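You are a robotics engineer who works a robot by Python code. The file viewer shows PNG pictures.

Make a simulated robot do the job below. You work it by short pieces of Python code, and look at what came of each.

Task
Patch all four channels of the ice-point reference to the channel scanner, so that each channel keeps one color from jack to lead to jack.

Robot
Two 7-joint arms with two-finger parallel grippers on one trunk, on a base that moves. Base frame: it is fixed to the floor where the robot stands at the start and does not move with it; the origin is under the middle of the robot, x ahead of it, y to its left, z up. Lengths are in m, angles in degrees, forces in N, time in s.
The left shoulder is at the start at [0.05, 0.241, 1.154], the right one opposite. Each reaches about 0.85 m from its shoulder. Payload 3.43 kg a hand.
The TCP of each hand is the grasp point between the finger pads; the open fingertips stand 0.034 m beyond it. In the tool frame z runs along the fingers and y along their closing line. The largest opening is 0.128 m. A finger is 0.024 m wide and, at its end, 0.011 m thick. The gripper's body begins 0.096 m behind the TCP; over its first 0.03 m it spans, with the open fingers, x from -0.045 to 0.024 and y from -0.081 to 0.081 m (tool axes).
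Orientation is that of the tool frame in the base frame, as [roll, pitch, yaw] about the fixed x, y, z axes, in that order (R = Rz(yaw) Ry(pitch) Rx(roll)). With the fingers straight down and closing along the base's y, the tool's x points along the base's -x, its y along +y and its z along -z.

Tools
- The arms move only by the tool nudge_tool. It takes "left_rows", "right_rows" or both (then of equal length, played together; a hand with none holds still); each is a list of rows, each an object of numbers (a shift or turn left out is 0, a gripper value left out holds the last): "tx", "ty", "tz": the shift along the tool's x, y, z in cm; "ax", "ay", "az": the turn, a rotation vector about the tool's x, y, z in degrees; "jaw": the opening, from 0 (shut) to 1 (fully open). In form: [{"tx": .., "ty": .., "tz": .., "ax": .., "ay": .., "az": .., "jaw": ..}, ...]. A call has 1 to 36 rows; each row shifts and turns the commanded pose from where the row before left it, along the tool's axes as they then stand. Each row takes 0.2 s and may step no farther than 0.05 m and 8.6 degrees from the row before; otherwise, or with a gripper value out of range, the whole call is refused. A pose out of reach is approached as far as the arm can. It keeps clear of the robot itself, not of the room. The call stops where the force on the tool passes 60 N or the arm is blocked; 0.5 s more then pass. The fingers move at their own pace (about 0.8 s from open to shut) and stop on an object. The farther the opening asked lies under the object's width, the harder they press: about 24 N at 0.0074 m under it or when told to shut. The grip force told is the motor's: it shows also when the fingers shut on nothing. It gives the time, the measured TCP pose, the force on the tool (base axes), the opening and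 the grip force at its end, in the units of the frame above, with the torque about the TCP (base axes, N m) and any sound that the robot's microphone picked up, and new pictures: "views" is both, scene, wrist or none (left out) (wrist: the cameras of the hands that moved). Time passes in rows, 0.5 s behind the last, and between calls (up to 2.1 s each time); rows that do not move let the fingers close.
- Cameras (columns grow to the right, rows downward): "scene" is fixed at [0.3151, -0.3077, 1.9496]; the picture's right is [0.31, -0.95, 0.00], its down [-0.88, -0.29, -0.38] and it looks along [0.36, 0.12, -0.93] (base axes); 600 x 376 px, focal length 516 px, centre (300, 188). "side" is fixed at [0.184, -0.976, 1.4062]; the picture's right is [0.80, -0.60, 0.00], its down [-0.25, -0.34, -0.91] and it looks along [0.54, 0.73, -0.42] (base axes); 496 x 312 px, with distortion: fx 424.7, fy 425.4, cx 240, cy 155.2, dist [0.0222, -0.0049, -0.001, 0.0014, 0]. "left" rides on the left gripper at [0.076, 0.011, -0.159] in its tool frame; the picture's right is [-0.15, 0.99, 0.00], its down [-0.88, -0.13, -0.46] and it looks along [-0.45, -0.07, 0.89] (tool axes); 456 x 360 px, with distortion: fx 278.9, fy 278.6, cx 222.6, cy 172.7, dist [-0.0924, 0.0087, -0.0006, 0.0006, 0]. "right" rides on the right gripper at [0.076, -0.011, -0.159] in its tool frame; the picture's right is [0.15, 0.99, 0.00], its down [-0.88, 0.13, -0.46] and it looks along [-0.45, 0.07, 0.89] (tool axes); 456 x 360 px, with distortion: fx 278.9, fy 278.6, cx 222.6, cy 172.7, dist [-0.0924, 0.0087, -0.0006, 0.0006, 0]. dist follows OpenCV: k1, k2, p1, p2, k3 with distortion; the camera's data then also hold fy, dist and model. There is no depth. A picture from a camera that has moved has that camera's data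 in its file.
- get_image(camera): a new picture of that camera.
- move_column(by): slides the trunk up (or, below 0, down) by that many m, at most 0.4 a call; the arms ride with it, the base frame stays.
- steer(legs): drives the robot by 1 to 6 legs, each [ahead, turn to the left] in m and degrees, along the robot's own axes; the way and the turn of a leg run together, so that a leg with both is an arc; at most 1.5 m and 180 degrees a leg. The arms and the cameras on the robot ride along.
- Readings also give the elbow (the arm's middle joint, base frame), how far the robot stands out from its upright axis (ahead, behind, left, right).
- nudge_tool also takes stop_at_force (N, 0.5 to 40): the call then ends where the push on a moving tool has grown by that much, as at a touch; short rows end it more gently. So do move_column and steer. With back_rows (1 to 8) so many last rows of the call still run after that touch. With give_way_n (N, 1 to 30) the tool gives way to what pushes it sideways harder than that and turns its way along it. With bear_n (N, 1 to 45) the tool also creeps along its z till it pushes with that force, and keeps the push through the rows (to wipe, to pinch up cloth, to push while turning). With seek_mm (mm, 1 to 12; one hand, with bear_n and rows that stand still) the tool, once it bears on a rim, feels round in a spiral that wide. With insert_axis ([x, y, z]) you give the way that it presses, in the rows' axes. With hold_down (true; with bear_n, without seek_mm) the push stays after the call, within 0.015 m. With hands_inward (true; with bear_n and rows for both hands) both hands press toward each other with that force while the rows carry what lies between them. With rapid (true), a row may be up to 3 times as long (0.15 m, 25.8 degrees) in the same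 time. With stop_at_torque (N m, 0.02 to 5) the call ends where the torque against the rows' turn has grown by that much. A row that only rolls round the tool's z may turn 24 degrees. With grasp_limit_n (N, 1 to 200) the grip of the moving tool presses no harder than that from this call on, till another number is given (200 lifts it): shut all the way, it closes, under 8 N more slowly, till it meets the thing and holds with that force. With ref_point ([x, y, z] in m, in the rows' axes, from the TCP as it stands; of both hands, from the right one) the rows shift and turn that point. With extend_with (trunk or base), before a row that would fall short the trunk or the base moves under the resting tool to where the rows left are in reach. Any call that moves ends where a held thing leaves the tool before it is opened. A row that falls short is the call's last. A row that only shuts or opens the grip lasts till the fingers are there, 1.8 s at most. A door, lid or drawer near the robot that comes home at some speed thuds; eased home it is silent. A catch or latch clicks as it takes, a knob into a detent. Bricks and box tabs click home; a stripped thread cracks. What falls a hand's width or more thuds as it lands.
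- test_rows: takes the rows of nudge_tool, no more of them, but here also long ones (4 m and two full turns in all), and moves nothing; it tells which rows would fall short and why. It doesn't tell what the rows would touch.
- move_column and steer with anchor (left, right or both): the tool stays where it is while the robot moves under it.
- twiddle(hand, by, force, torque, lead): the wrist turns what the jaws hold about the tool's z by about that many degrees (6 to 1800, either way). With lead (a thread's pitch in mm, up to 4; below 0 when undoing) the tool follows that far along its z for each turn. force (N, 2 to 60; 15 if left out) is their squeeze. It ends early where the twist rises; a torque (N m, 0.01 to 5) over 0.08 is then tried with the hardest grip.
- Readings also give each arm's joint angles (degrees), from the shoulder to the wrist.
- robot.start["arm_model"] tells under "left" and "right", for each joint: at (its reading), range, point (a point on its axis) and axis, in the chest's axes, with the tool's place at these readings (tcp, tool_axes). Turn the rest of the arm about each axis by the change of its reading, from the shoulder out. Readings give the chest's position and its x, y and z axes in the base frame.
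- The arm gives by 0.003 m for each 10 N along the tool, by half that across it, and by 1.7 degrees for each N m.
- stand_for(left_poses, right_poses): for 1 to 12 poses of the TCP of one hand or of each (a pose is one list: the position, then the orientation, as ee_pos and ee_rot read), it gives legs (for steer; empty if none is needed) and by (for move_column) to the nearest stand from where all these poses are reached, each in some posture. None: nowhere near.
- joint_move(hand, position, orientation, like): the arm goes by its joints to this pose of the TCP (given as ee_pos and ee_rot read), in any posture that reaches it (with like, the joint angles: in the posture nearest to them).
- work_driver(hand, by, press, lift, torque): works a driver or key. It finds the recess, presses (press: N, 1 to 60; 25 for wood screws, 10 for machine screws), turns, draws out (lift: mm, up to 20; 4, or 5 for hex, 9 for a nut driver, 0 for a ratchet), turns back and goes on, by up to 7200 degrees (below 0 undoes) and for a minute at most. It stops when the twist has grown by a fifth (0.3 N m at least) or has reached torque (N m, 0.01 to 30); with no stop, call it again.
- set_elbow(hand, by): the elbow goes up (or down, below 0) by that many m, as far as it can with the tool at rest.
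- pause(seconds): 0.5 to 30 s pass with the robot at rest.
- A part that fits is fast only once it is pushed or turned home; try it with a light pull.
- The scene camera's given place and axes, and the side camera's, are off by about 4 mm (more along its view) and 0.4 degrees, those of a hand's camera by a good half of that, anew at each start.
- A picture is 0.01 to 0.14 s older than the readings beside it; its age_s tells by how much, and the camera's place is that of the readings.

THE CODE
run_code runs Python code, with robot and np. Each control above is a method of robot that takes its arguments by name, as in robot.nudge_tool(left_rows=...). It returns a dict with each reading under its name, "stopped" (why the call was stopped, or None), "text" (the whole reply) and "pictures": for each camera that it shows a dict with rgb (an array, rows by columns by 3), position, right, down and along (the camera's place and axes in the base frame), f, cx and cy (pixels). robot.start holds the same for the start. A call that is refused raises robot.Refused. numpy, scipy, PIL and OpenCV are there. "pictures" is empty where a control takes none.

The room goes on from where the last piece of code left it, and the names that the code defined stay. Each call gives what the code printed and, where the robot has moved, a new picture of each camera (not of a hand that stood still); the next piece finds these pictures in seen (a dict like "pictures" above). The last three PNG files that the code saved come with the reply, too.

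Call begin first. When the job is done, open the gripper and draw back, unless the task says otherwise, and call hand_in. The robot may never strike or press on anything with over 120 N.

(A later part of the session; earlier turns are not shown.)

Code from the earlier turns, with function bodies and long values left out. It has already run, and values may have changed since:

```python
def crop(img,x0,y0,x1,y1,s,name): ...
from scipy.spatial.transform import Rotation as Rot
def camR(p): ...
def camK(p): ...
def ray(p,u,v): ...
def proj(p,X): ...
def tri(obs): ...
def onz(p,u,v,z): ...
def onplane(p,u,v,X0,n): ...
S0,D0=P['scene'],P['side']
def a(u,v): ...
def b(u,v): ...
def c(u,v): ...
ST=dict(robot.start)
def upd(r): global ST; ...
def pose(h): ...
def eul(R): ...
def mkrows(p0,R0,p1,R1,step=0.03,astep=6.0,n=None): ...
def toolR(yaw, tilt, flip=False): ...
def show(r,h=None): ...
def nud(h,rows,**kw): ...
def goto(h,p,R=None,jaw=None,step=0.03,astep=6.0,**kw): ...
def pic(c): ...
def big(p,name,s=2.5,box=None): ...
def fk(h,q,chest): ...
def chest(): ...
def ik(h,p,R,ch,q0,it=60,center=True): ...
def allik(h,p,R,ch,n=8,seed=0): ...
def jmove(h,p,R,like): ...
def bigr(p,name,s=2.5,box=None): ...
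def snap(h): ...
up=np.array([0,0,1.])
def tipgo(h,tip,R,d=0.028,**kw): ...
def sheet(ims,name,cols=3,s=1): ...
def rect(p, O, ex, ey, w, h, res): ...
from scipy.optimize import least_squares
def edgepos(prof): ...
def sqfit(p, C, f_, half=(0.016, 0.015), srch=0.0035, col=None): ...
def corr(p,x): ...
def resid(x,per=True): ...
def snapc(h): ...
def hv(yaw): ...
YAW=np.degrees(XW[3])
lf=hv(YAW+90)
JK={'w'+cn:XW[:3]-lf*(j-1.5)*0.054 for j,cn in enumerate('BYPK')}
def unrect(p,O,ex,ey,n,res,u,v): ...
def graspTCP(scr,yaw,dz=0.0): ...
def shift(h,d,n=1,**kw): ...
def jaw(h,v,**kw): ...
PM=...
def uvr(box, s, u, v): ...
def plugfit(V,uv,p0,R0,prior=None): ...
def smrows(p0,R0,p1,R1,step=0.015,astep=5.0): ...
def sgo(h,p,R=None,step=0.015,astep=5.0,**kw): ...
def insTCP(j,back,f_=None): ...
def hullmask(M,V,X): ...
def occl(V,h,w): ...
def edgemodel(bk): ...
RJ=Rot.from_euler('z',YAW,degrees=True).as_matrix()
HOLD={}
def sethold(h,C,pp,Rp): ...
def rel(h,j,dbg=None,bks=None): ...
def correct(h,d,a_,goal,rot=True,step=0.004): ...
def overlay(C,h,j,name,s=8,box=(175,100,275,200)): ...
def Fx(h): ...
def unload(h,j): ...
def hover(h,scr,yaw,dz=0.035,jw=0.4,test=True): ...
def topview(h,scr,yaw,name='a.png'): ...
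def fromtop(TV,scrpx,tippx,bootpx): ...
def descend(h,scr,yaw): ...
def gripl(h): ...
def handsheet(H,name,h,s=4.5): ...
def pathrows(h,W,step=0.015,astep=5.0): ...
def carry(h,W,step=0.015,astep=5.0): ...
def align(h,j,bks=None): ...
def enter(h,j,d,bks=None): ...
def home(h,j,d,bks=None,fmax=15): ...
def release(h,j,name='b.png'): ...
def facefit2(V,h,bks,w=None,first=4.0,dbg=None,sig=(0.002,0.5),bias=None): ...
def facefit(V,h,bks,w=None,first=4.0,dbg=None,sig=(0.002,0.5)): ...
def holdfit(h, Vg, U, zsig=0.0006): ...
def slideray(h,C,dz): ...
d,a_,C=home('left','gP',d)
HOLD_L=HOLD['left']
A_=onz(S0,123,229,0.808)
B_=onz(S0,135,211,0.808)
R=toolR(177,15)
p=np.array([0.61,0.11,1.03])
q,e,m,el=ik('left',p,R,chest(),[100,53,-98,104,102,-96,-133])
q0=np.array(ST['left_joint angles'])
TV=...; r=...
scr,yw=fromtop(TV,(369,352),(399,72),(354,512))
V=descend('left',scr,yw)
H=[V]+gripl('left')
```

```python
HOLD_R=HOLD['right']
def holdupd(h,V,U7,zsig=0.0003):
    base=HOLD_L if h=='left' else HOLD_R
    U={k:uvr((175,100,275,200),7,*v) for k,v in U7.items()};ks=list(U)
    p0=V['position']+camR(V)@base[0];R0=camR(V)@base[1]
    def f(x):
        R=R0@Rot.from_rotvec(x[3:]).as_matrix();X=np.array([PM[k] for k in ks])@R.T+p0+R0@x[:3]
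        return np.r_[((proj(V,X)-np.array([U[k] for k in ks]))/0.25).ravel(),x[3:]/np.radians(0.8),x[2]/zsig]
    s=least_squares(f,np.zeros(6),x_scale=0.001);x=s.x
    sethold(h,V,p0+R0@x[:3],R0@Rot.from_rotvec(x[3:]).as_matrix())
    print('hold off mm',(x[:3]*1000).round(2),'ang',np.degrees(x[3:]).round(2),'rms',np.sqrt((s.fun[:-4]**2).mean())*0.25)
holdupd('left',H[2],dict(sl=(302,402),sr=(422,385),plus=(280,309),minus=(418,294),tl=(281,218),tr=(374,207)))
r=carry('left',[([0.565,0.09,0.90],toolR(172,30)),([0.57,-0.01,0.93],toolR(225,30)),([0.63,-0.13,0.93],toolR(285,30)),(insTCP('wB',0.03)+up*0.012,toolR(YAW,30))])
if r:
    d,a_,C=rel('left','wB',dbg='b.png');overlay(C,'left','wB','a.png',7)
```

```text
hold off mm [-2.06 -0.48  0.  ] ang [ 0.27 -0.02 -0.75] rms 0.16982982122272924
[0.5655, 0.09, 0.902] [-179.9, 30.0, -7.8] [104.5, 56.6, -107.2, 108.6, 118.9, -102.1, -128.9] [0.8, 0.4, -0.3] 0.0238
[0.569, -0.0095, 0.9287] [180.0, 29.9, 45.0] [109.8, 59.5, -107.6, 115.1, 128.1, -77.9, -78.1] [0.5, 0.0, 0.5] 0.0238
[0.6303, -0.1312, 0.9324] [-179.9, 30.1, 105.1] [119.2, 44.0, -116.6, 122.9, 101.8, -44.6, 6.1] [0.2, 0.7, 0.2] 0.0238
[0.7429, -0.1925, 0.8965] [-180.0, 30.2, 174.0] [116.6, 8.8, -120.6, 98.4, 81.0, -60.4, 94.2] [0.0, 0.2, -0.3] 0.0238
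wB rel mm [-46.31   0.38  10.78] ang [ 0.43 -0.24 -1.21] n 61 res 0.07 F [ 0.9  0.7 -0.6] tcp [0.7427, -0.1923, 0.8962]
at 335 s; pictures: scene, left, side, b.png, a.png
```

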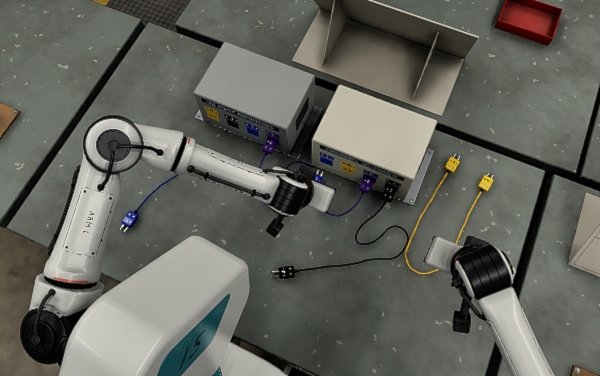

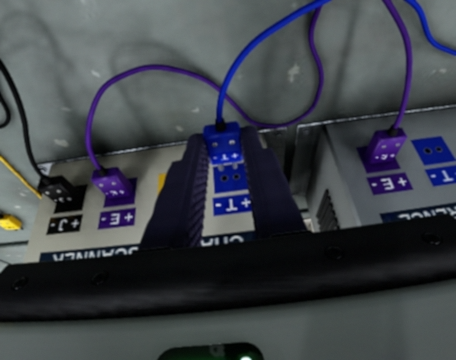

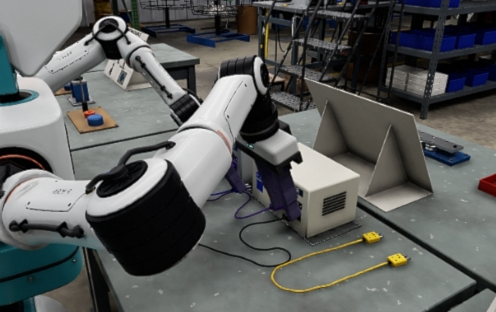

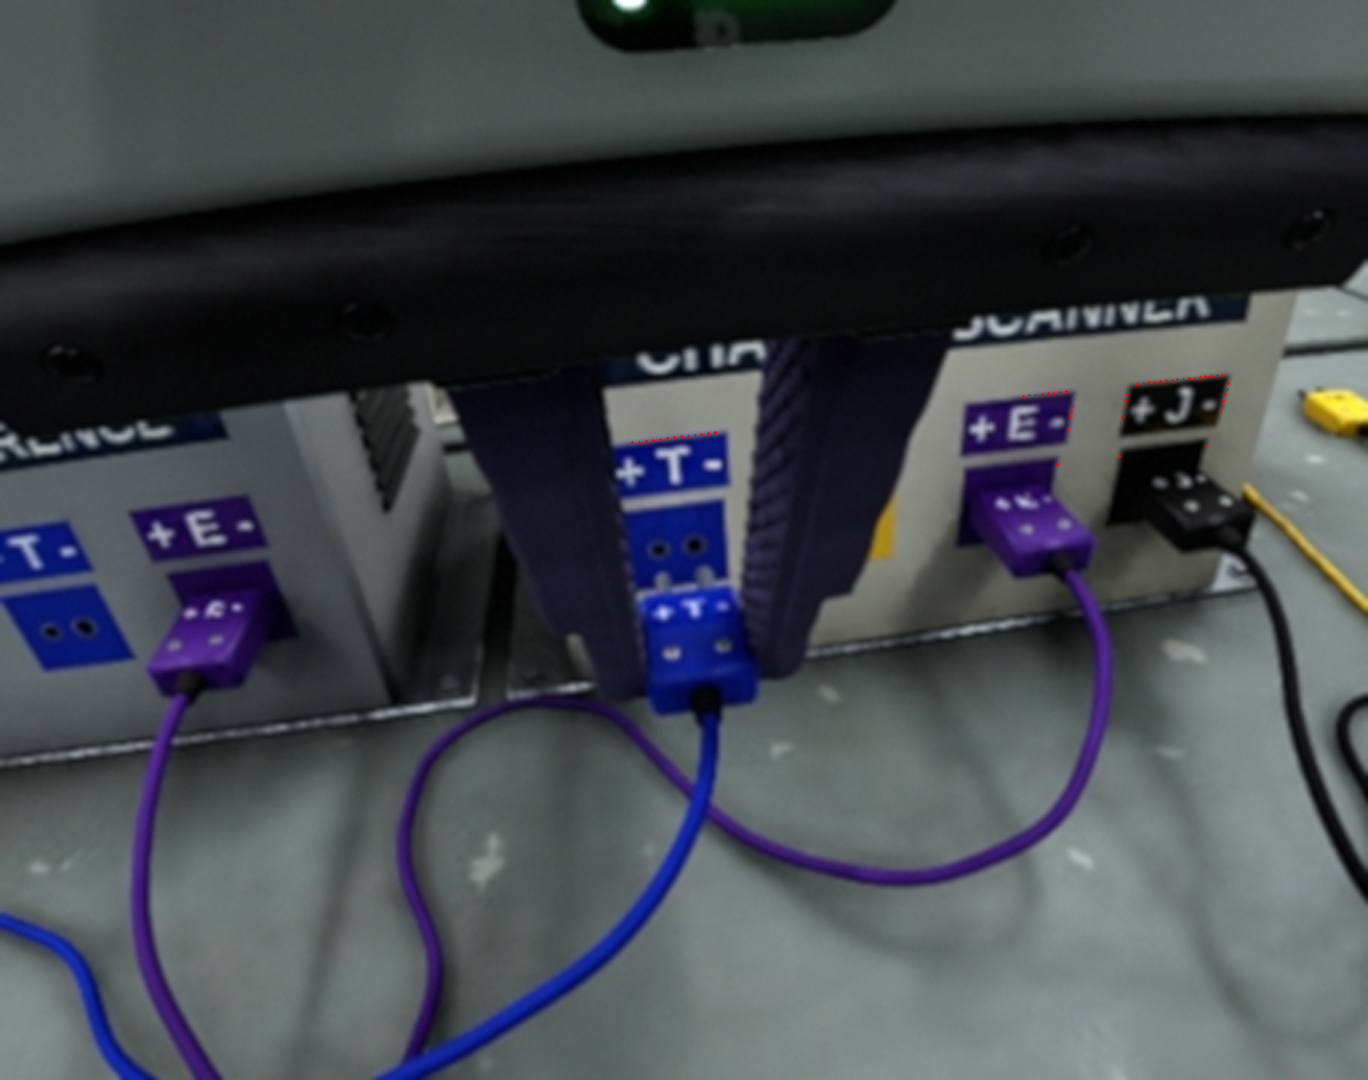

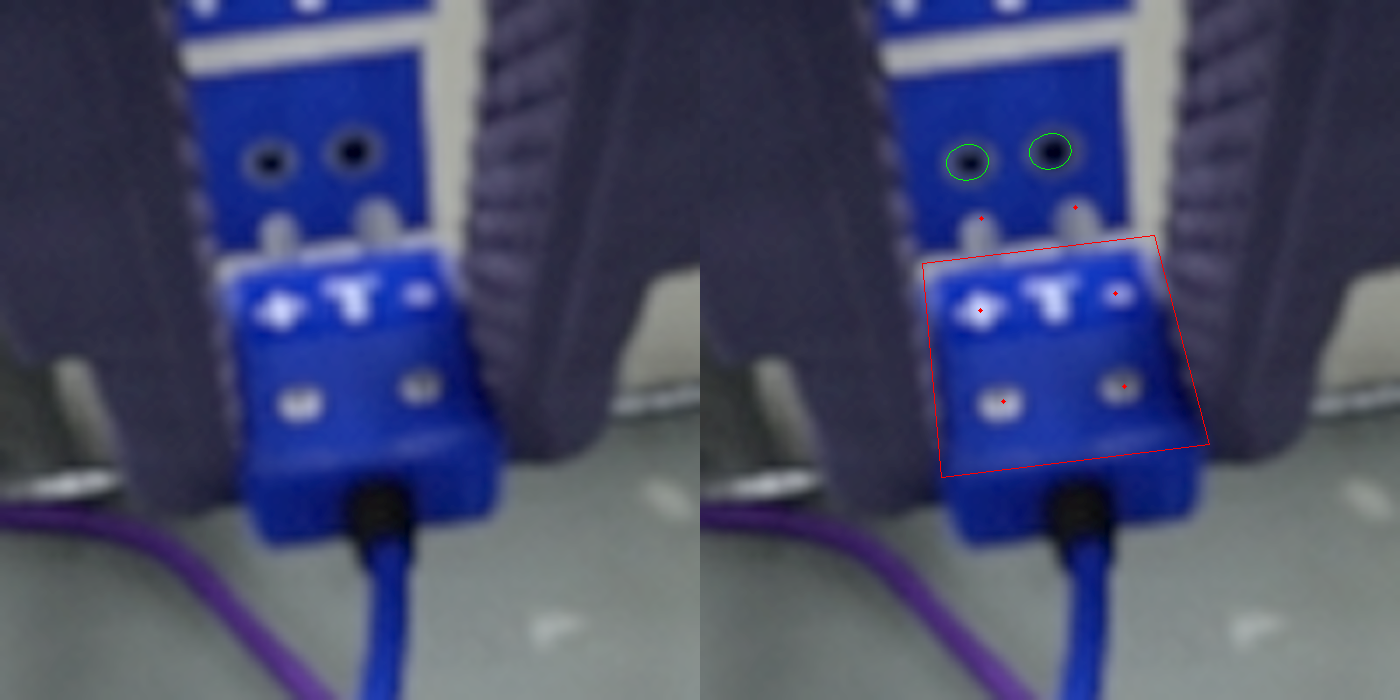

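```python
def holeoff(C,j):
    res=0.0001;im=rect(C,JK[j],-lf,up,0.024,0.012,res).astype(float);out=[]
    g=im.sum(2);ny,nx=g.shape;yy,xx=np.mgrid[:ny,:nx]
    for sy,r0 in ((1,0.0022),(-1,0.0026)):
        best=None;cx=(nx-1)/2-sy*0.00556/res;cy=(ny-1)/2
        for dx in np.arange(-12,12.1,1):
            for dy in np.arange(-12,12.1,1):
                rr=np.hypot(xx-cx-dx,yy-cy-dy)*res
                wi=np.exp(-(rr/(0.6*r0))**4);wo=np.exp(-((rr-r0-0.0007)/0.0004)**2)
                sc=(g*wo).sum()/wo.sum()-(g*wi).sum()/wi.sum()
                if best is None or sc>best[0]: best=(sc,-dx*res,-dy*res)
        out.append(best)
    return np.array(out)
def rel(h,j,dbg=None,bks=None):
    V=snapc(h);C=facefit(V,h,bks or j[0],dbg=dbg)
    pp=C['position']+camR(C)@HOLD[h][0];Rp=camR(C)@HOLD[h][1]
    d=RJ.T@(pp-JK[j]);a_=Rot.from_matrix(RJ.T@Rp).as_rotvec(degrees=True);s=''
    if d[0]<-0.019:
        ho=holeoff(C,j);s='holes '+str((ho[:,1:]*1000).round(1).tolist())
        if np.abs(ho[0,1:]-ho[1,1:]).max()<0.0005 and np.abs(ho[:,1:]).max()<0.0011: d[1]-=ho[:,1].mean()
    print(j,'rel mm',(d*1000).round(2),'ang',a_.round(2),'n',C['fit'][0],'res',round(C['fit'][1],2),'F',(RJ.T@ST[h+'_ft_force']).round(1),'tcp',ST[h+'_ee_pos'],s)
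    return d,a_,C
rel('left','wB');rel('left','wB',bks='wg')
d,a_,C=align('left','wB','wg');overlay(C,'left','wB','a.png',7)
d,a_,C=enter('left','wB',d,'wg');overlay(C,'left','wB','b.png',7)
```

```text
wB rel mm [-46.24   0.82  10.88] ang [ 0.44 -0.26 -1.22] n 61 res 0.09 F [ 0.1 -0.3  0.1] tcp [0.7428, -0.1923, 0.8963] holes [[-0.3, -0.2], [-0.4, -0.2]]
wB rel mm [-46.5    0.9   11.12] ang [ 0.49 -0.31 -1.22] n 137 res 0.07 F [ 0.  -0.3 -0.1] tcp [0.7428, -0.1923, 0.8963] holes [[-0.1, -0.1], [-0.2, -0.2]]
wB rel mm [-46.51   0.87  11.12] ang [ 0.49 -0.28 -1.23] n 137 res 0.08 F [0.5 0.3 0.1] tcp [0.7428, -0.1923, 0.8963] holes [[-0.1, -0.1], [-0.1, -0.2]]
wB rel mm [-22.17   0.34  -0.23] ang [ 0.04 -0.34 -0.73] n 116 res 0.08 F [-1.1 -0.1  0.5] tcp [0.766, -0.1969, 0.884] holes [[-0.2, -0.1], [-0.2, -0.0]]
wB rel mm [-19.74   0.2   -1.95] ang [ 0.07 -0.42 -0.67] n 123 res 0.09 F [-0.4  0.1  0.6] tcp [0.7685, -0.1969, 0.8831] holes [[-0.2, -0.1], [-0.2, -0.0]]
wB rel mm [-19.79   0.19  -0.55] ang [ 0.04 -0.34 -0.72] n 131 res 0.08 F [-0.5 -0.5 -0.8] tcp [0.7681, -0.1976, 0.884] holes [[-0.1, -0.1], [-0.1, 0.1]]
wB rel mm [-20.23  -1.11  -0.7 ] ang [ 0.05 -0.41 -0.7 ] n 118 res 0.09 F [ 0.  -0.3  0.2] tcp [0.7681, -0.1976, 0.8842] holes [[-0.1, -0.1], [-0.2, -0.0]]
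wB rel mm [-10.92  -0.72   0.37] ang [ 0.16  0.08 -0.7 ] n 132 res 0.08 F [-4.   0.2 -0.7] tcp [0.777, -0.1983, 0.8854]
at 347 s; pictures: scene, left, side, a.png, b.png
```

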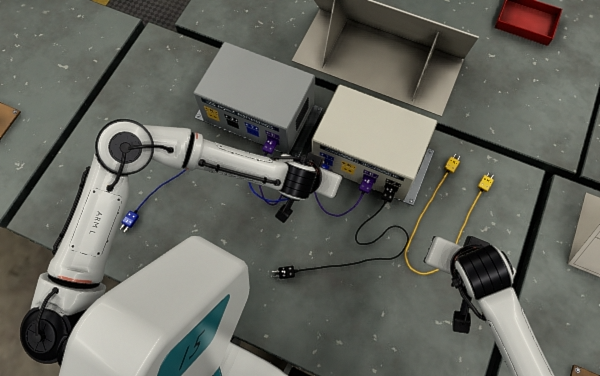

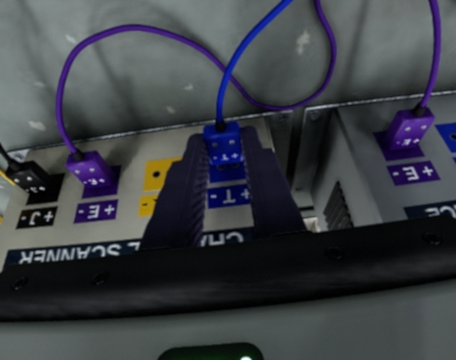

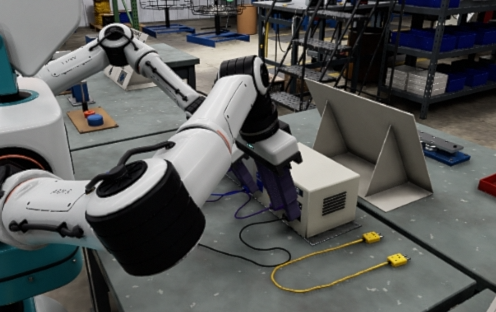

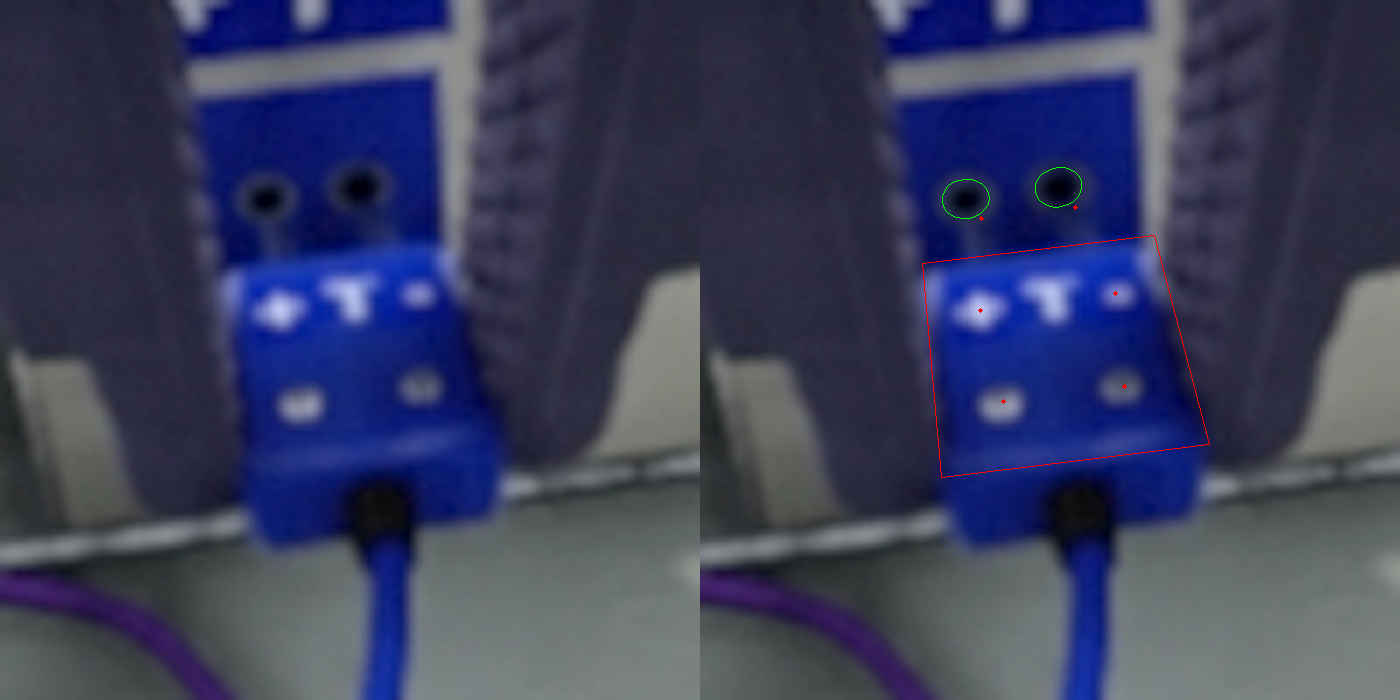

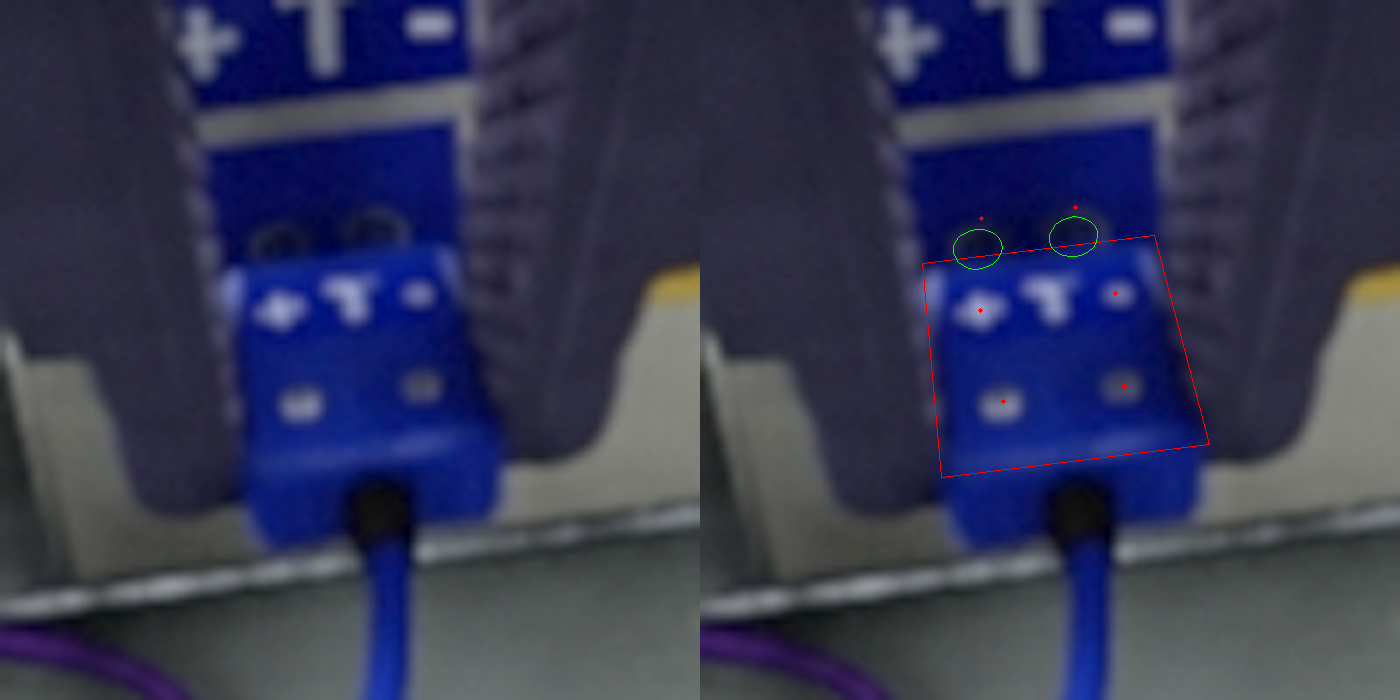

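```python
d,a_,C=home('left','wB',d,'wg');overlay(C,'left','wB','a.png',7)
if d[0]>-0.0015: release('left','wB')
```

```text
wB rel mm [-8.45 -0.55  0.29] ang [ 0.1  -0.02 -0.75] n 140 res 0.07 F [-2.5  0.   0. ] tcp [0.781, -0.1985, 0.8854] 
wB rel mm [-7.44 -0.66  0.35] ang [ 0.23  0.19 -0.65] n 135 res 0.08 F [-4.9  0.7 -1.5] tcp [0.7804, -0.1995, 0.8859] 
wB rel mm [-6.06 -0.65  0.39] ang [ 0.21  0.55 -0.82] n 145 res 0.08 F [-8.   0.9 -0.5] tcp [0.7828, -0.1988, 0.886] 
wB rel mm [-5.89 -0.66  0.44] ang [ 0.22  0.6  -0.88] n 136 res 0.07 F [-6.8 -0.7 -2.2] tcp [0.783, -0.1988, 0.8861] 
wB rel mm [-5.14 -0.71  0.42] ang [ 0.29  0.66 -0.81] n 132 res 0.09 F [-10.6   0.7  -0.4] tcp [0.7832, -0.1989, 0.8847] 
wB rel mm [-1.94 -0.64  0.39] ang [ 0.18  0.85 -0.86] n 149 res 0.07 F [-10.   -0.2  -2.4] tcp [0.7876, -0.1999, 0.8855] 
wB rel mm [-0.66 -0.68  0.3 ] ang [ 0.23  0.62 -0.76] n 136 res 0.07 F [-9.7  1.4 -0.8] tcp [0.7875, -0.1987, 0.8857] 
wB rel mm [-0.67 -0.71  0.33] ang [ 0.26  0.94 -0.82] n 132 res 0.09 F [-14.3   1.6  -2.5] tcp [0.7877, -0.1987, 0.8859] 
wB rel mm [-0.63 -0.77  0.34] ang [ 0.44  1.16 -0.77] n 135 res 0.08 F [-19.8   2.9  -1.1] tcp [0.7878, -0.1989, 0.8861] 
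wB rel mm [-0.5  -0.85  0.06] ang [ 0.29  1.07 -0.8 ] n 94 res 0.08 F [-15.6   2.8  -1.6] tcp [0.7878, -0.1989, 0.886] 
wB rel mm [-0.52 -0.86  0.08] ang [ 0.22  0.77 -0.77] n 93 res 0.07 F [-9.8  1.6 -2.9] tcp [0.7876, -0.1988, 0.8858] 
wB rel mm [-0.55 -0.84  0.07] ang [ 0.13  0.66 -0.82] n 97 res 0.07 F [-7.3  0.3 -3.2] tcp [0.7876, -0.1987, 0.8857] 
wB rel mm [-0.44 -0.91  0.01] ang [ 0.06  0.48 -0.86] n 96 res 0.08 F [-5.1 -0.6 -3.8] tcp [0.7875, -0.1987, 0.8856] 
wB rel mm [-0.6  -0.76  0.1 ] ang [-0.01  0.17 -0.93] n 98 res 0.07 F [ 0.4 -2.8 -4.9] tcp [0.7874, -0.1985, 0.8855] 
wB rel mm [-0.53 -0.82  0.  ] ang [-0.06  0.19 -0.96] n 99 res 0.08 F [-1.3 -2.5 -4.8] tcp [0.7874, -0.1985, 0.8854] 
wB rel mm [-0.6  -0.78  0.08] ang [-0.04  0.19 -0.96] n 100 res 0.08 F [ 0.6 -2.4 -4.4] tcp [0.7874, -0.1985, 0.8854] 
wB rel mm [-0.45 -0.89  0.  ] ang [-0.03  0.34 -0.78] n 95 res 0.08 F [ 0.9 -2.6 -4.6] tcp [0.7874, -0.1986, 0.8855] 
None [0.7665, -0.1974, 0.9381] [0.5, -0.6, 0.6]
at 372 s; pictures: scene, left, side, a.png, b.png
```

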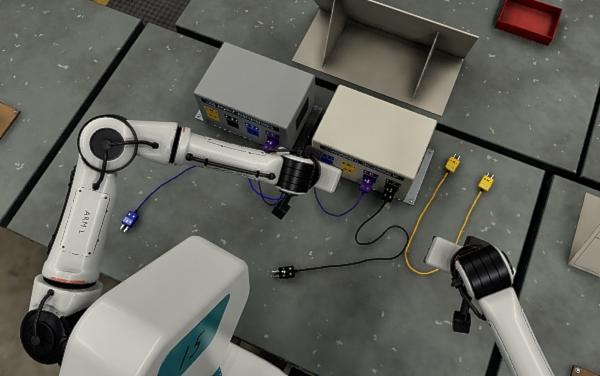

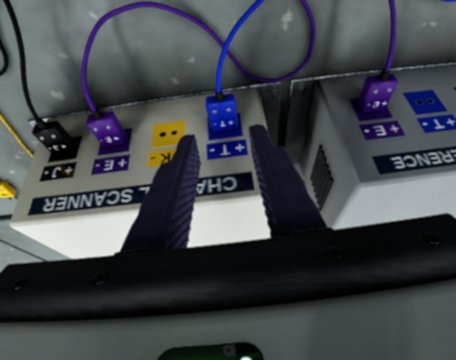

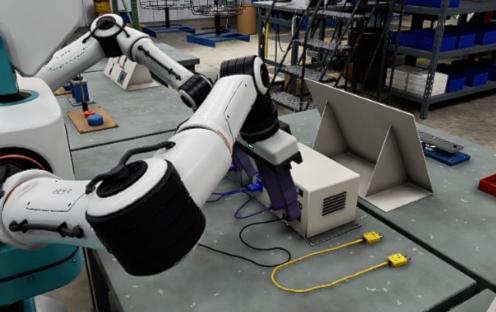

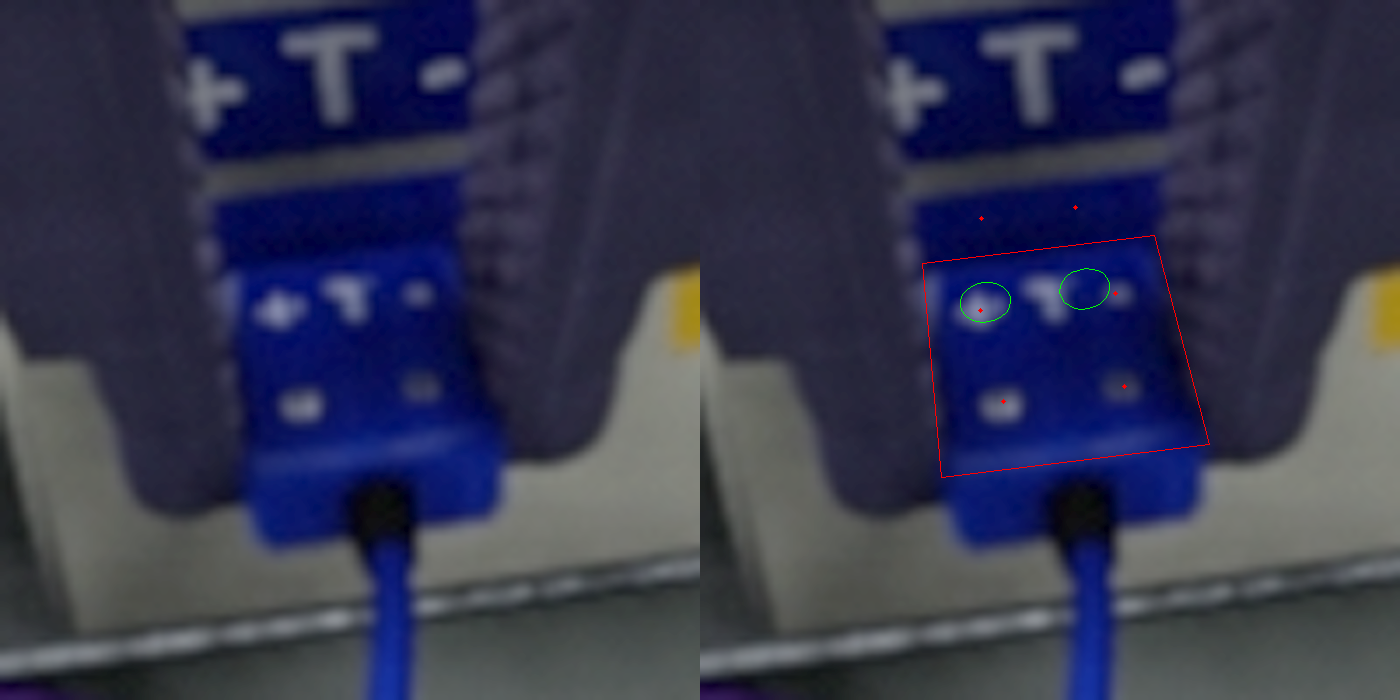

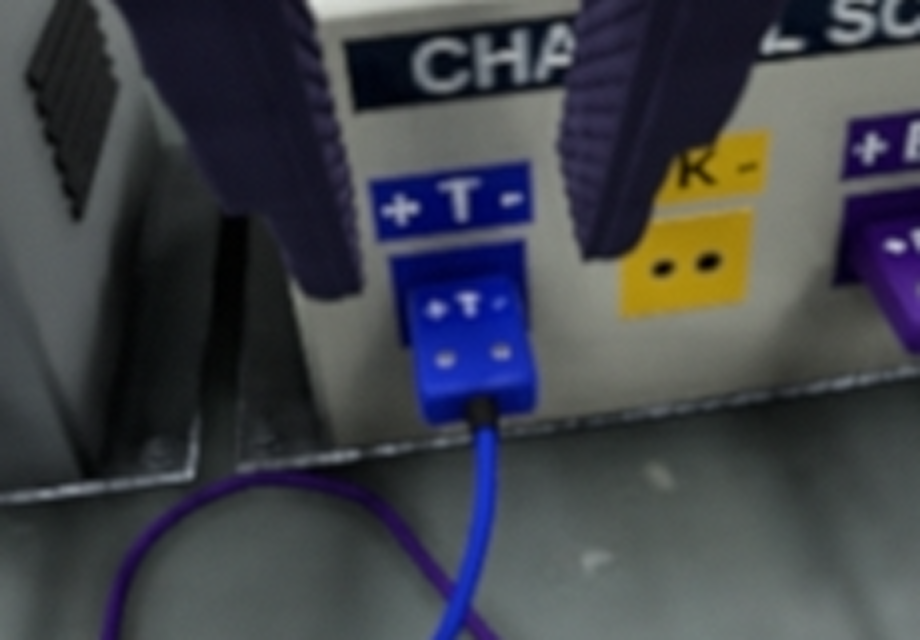

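```python
r=goto('left',[0.70,-0.15,1.02],toolR(YAW,25),jaw=0.4)
r=goto('left',[0.64,0.12,1.05],toolR(YAW,25));print(r['left_joint angles'])
R=toolR(90,15);p=np.array([0.63,0.16,1.02])
q,e,m,el=ik('left',p,R,chest(),[112,49,-100,121,-77,103,-12]);print(q,e,m,el)
q0=np.array(ST['left_joint angles'])
for t in np.linspace(0,1,7): print(fk('left',q0+(q-q0)*t,chest())[0])
try:
    r=jmove('left',p,R,q);show(r,'left')
except robot.Refused as ex: print('REF',ex)
if ST['left_joint angles'][5]>0:
    r=goto('left',[0.59,0.18,0.93],toolR(165,25))
    r=hover('left',[0.568,0.193],165)
    if r: show(r,'left');TV=topview('left',[0.568,0.193],165)
```

```text
[146.3, 74.7, -113.9, 129.0, 100.0, -90.4, 53.6]
[ 129.9833   61.9029 -109.5323  113.7359  -75.365   110.1719  -34.3769] 3.8786400558606e-16 4.8280516736695205 [0.456  0.3394 1.2005]
[0.639  0.1185 1.0523]
[0.7595 0.0585 1.1686]
[ 0.7557 -0.0225  1.2891]
[ 0.6668 -0.1023  1.2968]
[ 0.5945 -0.1118  1.1802]
[ 0.5953 -0.0089  1.0478]
[0.63 0.16 1.02]
time 380.8; stopped None; 
left pos [0.6307, 0.1605, 1.0201] rot [180.0, 14.9, -90.0] F [-0.2, -0.1, -0.1] M [0.04, 0.02, 0.0] w 0.0512 0.0 
   q [129.1, 62.1, -108.2, 113.6, -75.6, 110.8, -34.6] elb [0.4565, 0.3429, 1.1986]
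time 384.8; stopped None; 
left pos [0.5788, 0.1896, 0.8707] rot [-179.9, 29.9, -14.8] F [0.4, 0.6, -0.6] M [0.0, -0.01, 0.0] w 0.0512 0.1 
   q [115.6, 63.9, -126.9, 104.6, -68.5, 100.8, 28.1] elb [0.4663, 0.3425, 1.1542]
   EXTRA: ["left joints allow a turn about the tool's z of: [200.0, -140.0]"]
at 385 s; pictures: scene, left, side, a.png
```

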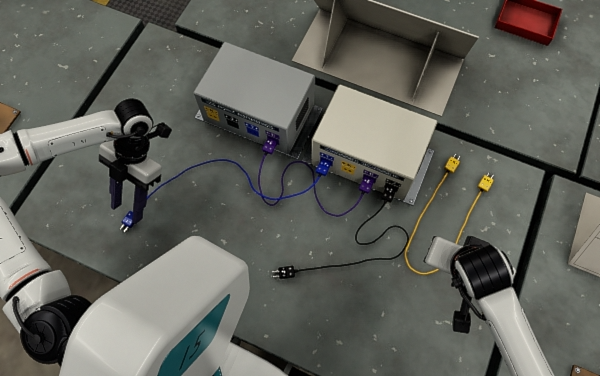

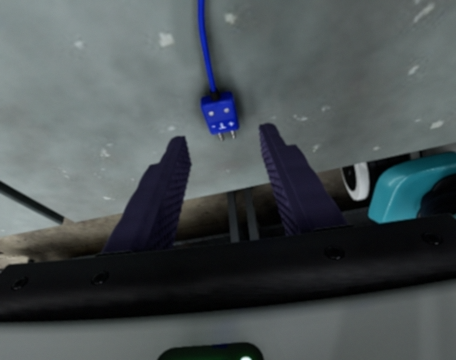

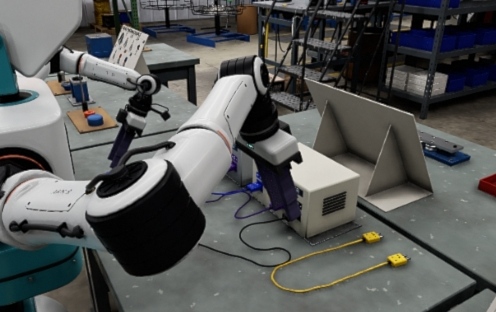

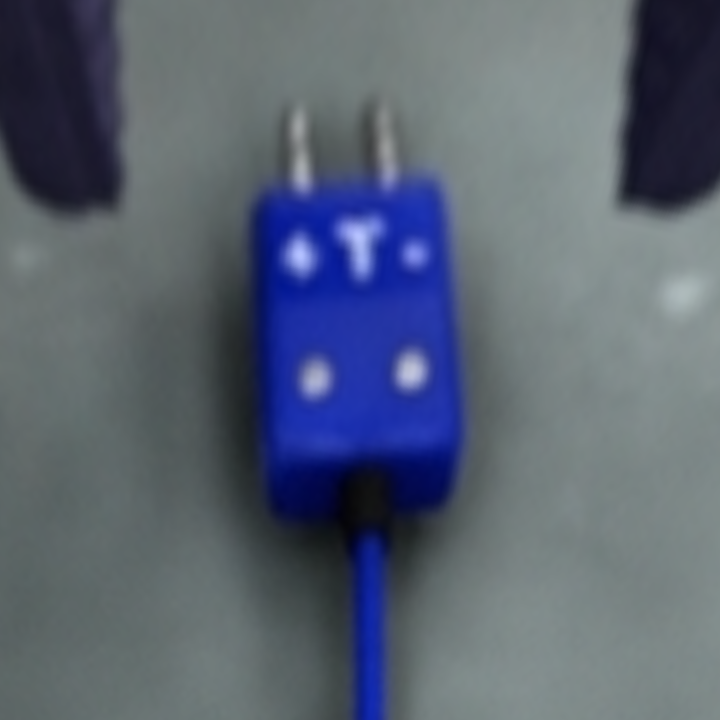

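```python
scr,yw=fromtop(TV,(363,373),(339,98),(368,535));print(scr,yw)
V=descend('left',scr,yw)
H=[V]+gripl('left');handsheet(H,'a.png','left')
HOLD['left']=HOLD_L;overlay(H[2],'left','gB','b.png',7)
```

```text
[0.5697 0.193  0.8105] 168.796670284485
STOPPED stopped in row 9 (left hand): the force on the tool changed by as much as was asked; the commanded pose now lies on the row's line, as far along as the tool got
touch True [0.5774, 0.1912, 0.8354] [-179.8, 29.8, -11.2] aim [0.5786 0.1912 0.8361]
w 0.0246 23.8 [-0.1, 0.1, -0.2]
w 0.0246 24.4 [-0.4, 0.7, -0.5]
at 396 s; pictures: scene, left, side, a.png, b.png
```

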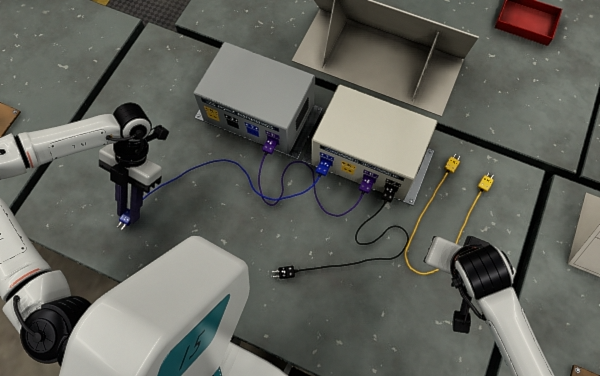

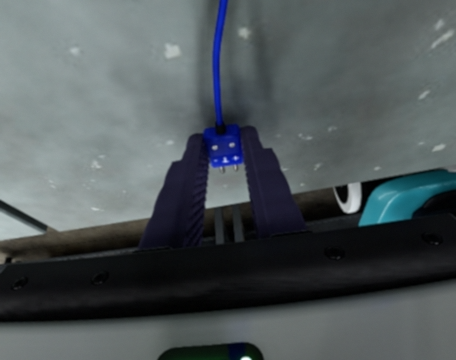

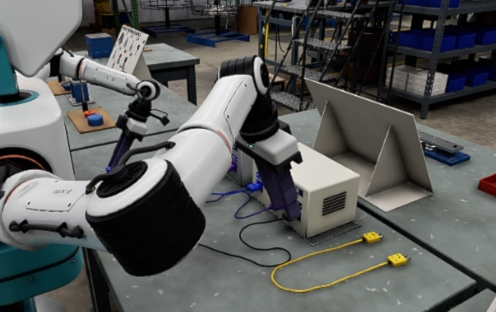

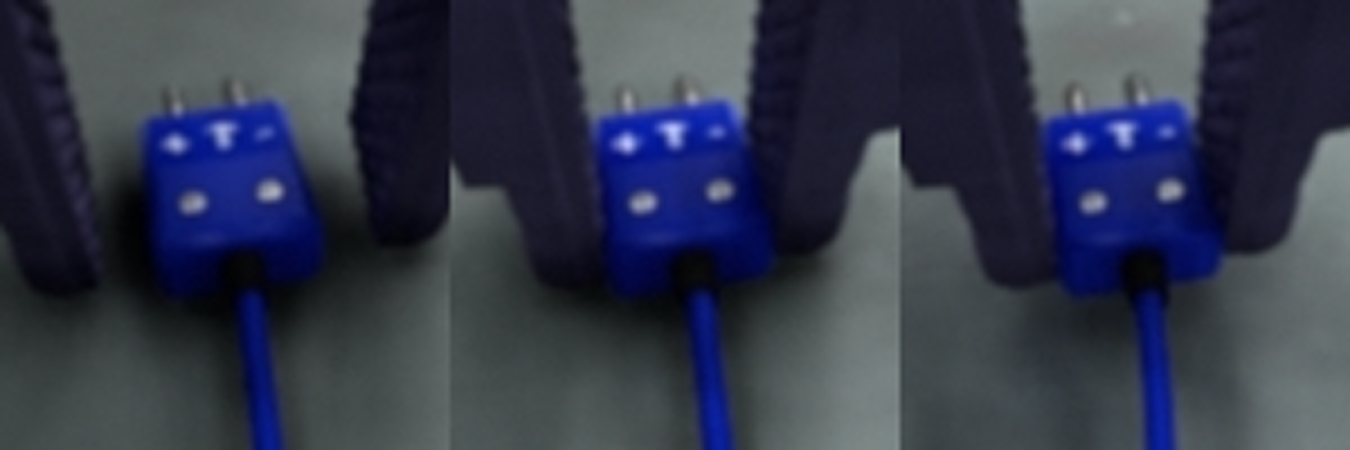

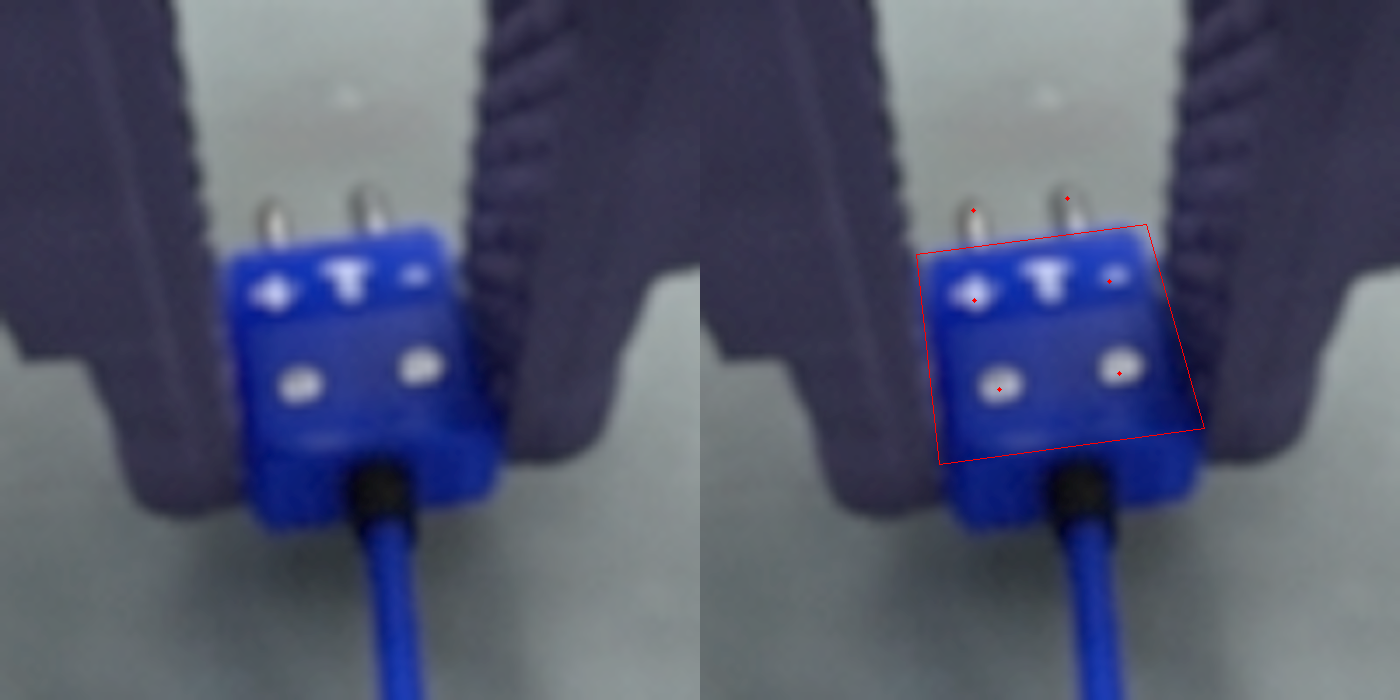

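```python
holdupd('left',H[2],dict(sl=(299,385),sr=(421,367),plus=(273,293),minus=(414,275),tl=(272,203),tr=(366,190)))
r=carry('left',[([0.58,0.17,0.90],toolR(165,30)),([0.56,0.12,0.92],toolR(110,30)),([0.63,0.04,0.92],toolR(50,30)),(insTCP('gB',0.03)+up*0.012,toolR(YAW,30))])
if r:
    d,a_,C=rel('left','gB',dbg='b.png',bks='wg');overlay(C,'left','gB','a.png',7)
```

```text
hold off mm [ 0.91 -0.15  0.2 ] ang [ 0.12 -0.62  0.29] rms 0.2519314323825678
[0.58, 0.1672, 0.8996] [179.9, 30.2, -15.2] [116.4, 61.6, -122.6, 105.0, -64.7, 104.1, 31.4] [-0.1, -0.8, 1.0] 0.0246
[0.559, 0.1205, 0.9216] [-179.7, 29.9, -69.9] [118.4, 49.1, -117.2, 124.7, -74.1, 105.5, 7.2] [0.6, -0.6, -0.1] 0.0246
[0.6309, 0.04, 0.9194] [179.7, 30.1, -130.2] [116.8, 37.8, -113.2, 128.8, -94.8, 96.9, -36.3] [-0.6, 1.1, -1.4] 0.0243
[0.7646, -0.0042, 0.8962] [-179.9, 29.8, 174.4] [111.9, 46.5, -116.4, 114.2, -110.0, 64.4, -104.7] [-0.2, -0.3, -0.7] 0.0243
gB rel mm [-40.22   1.27  10.71] ang [ 0.21 -0.41  0.17] n 142 res 0.06 F [-0.7  0.3 -0.1] tcp [0.7668, -0.0044, 0.8959] holes [[-0.1, -0.3], [-0.2, -0.3]]
at 409 s; pictures: scene, left, side, b.png, a.png
```

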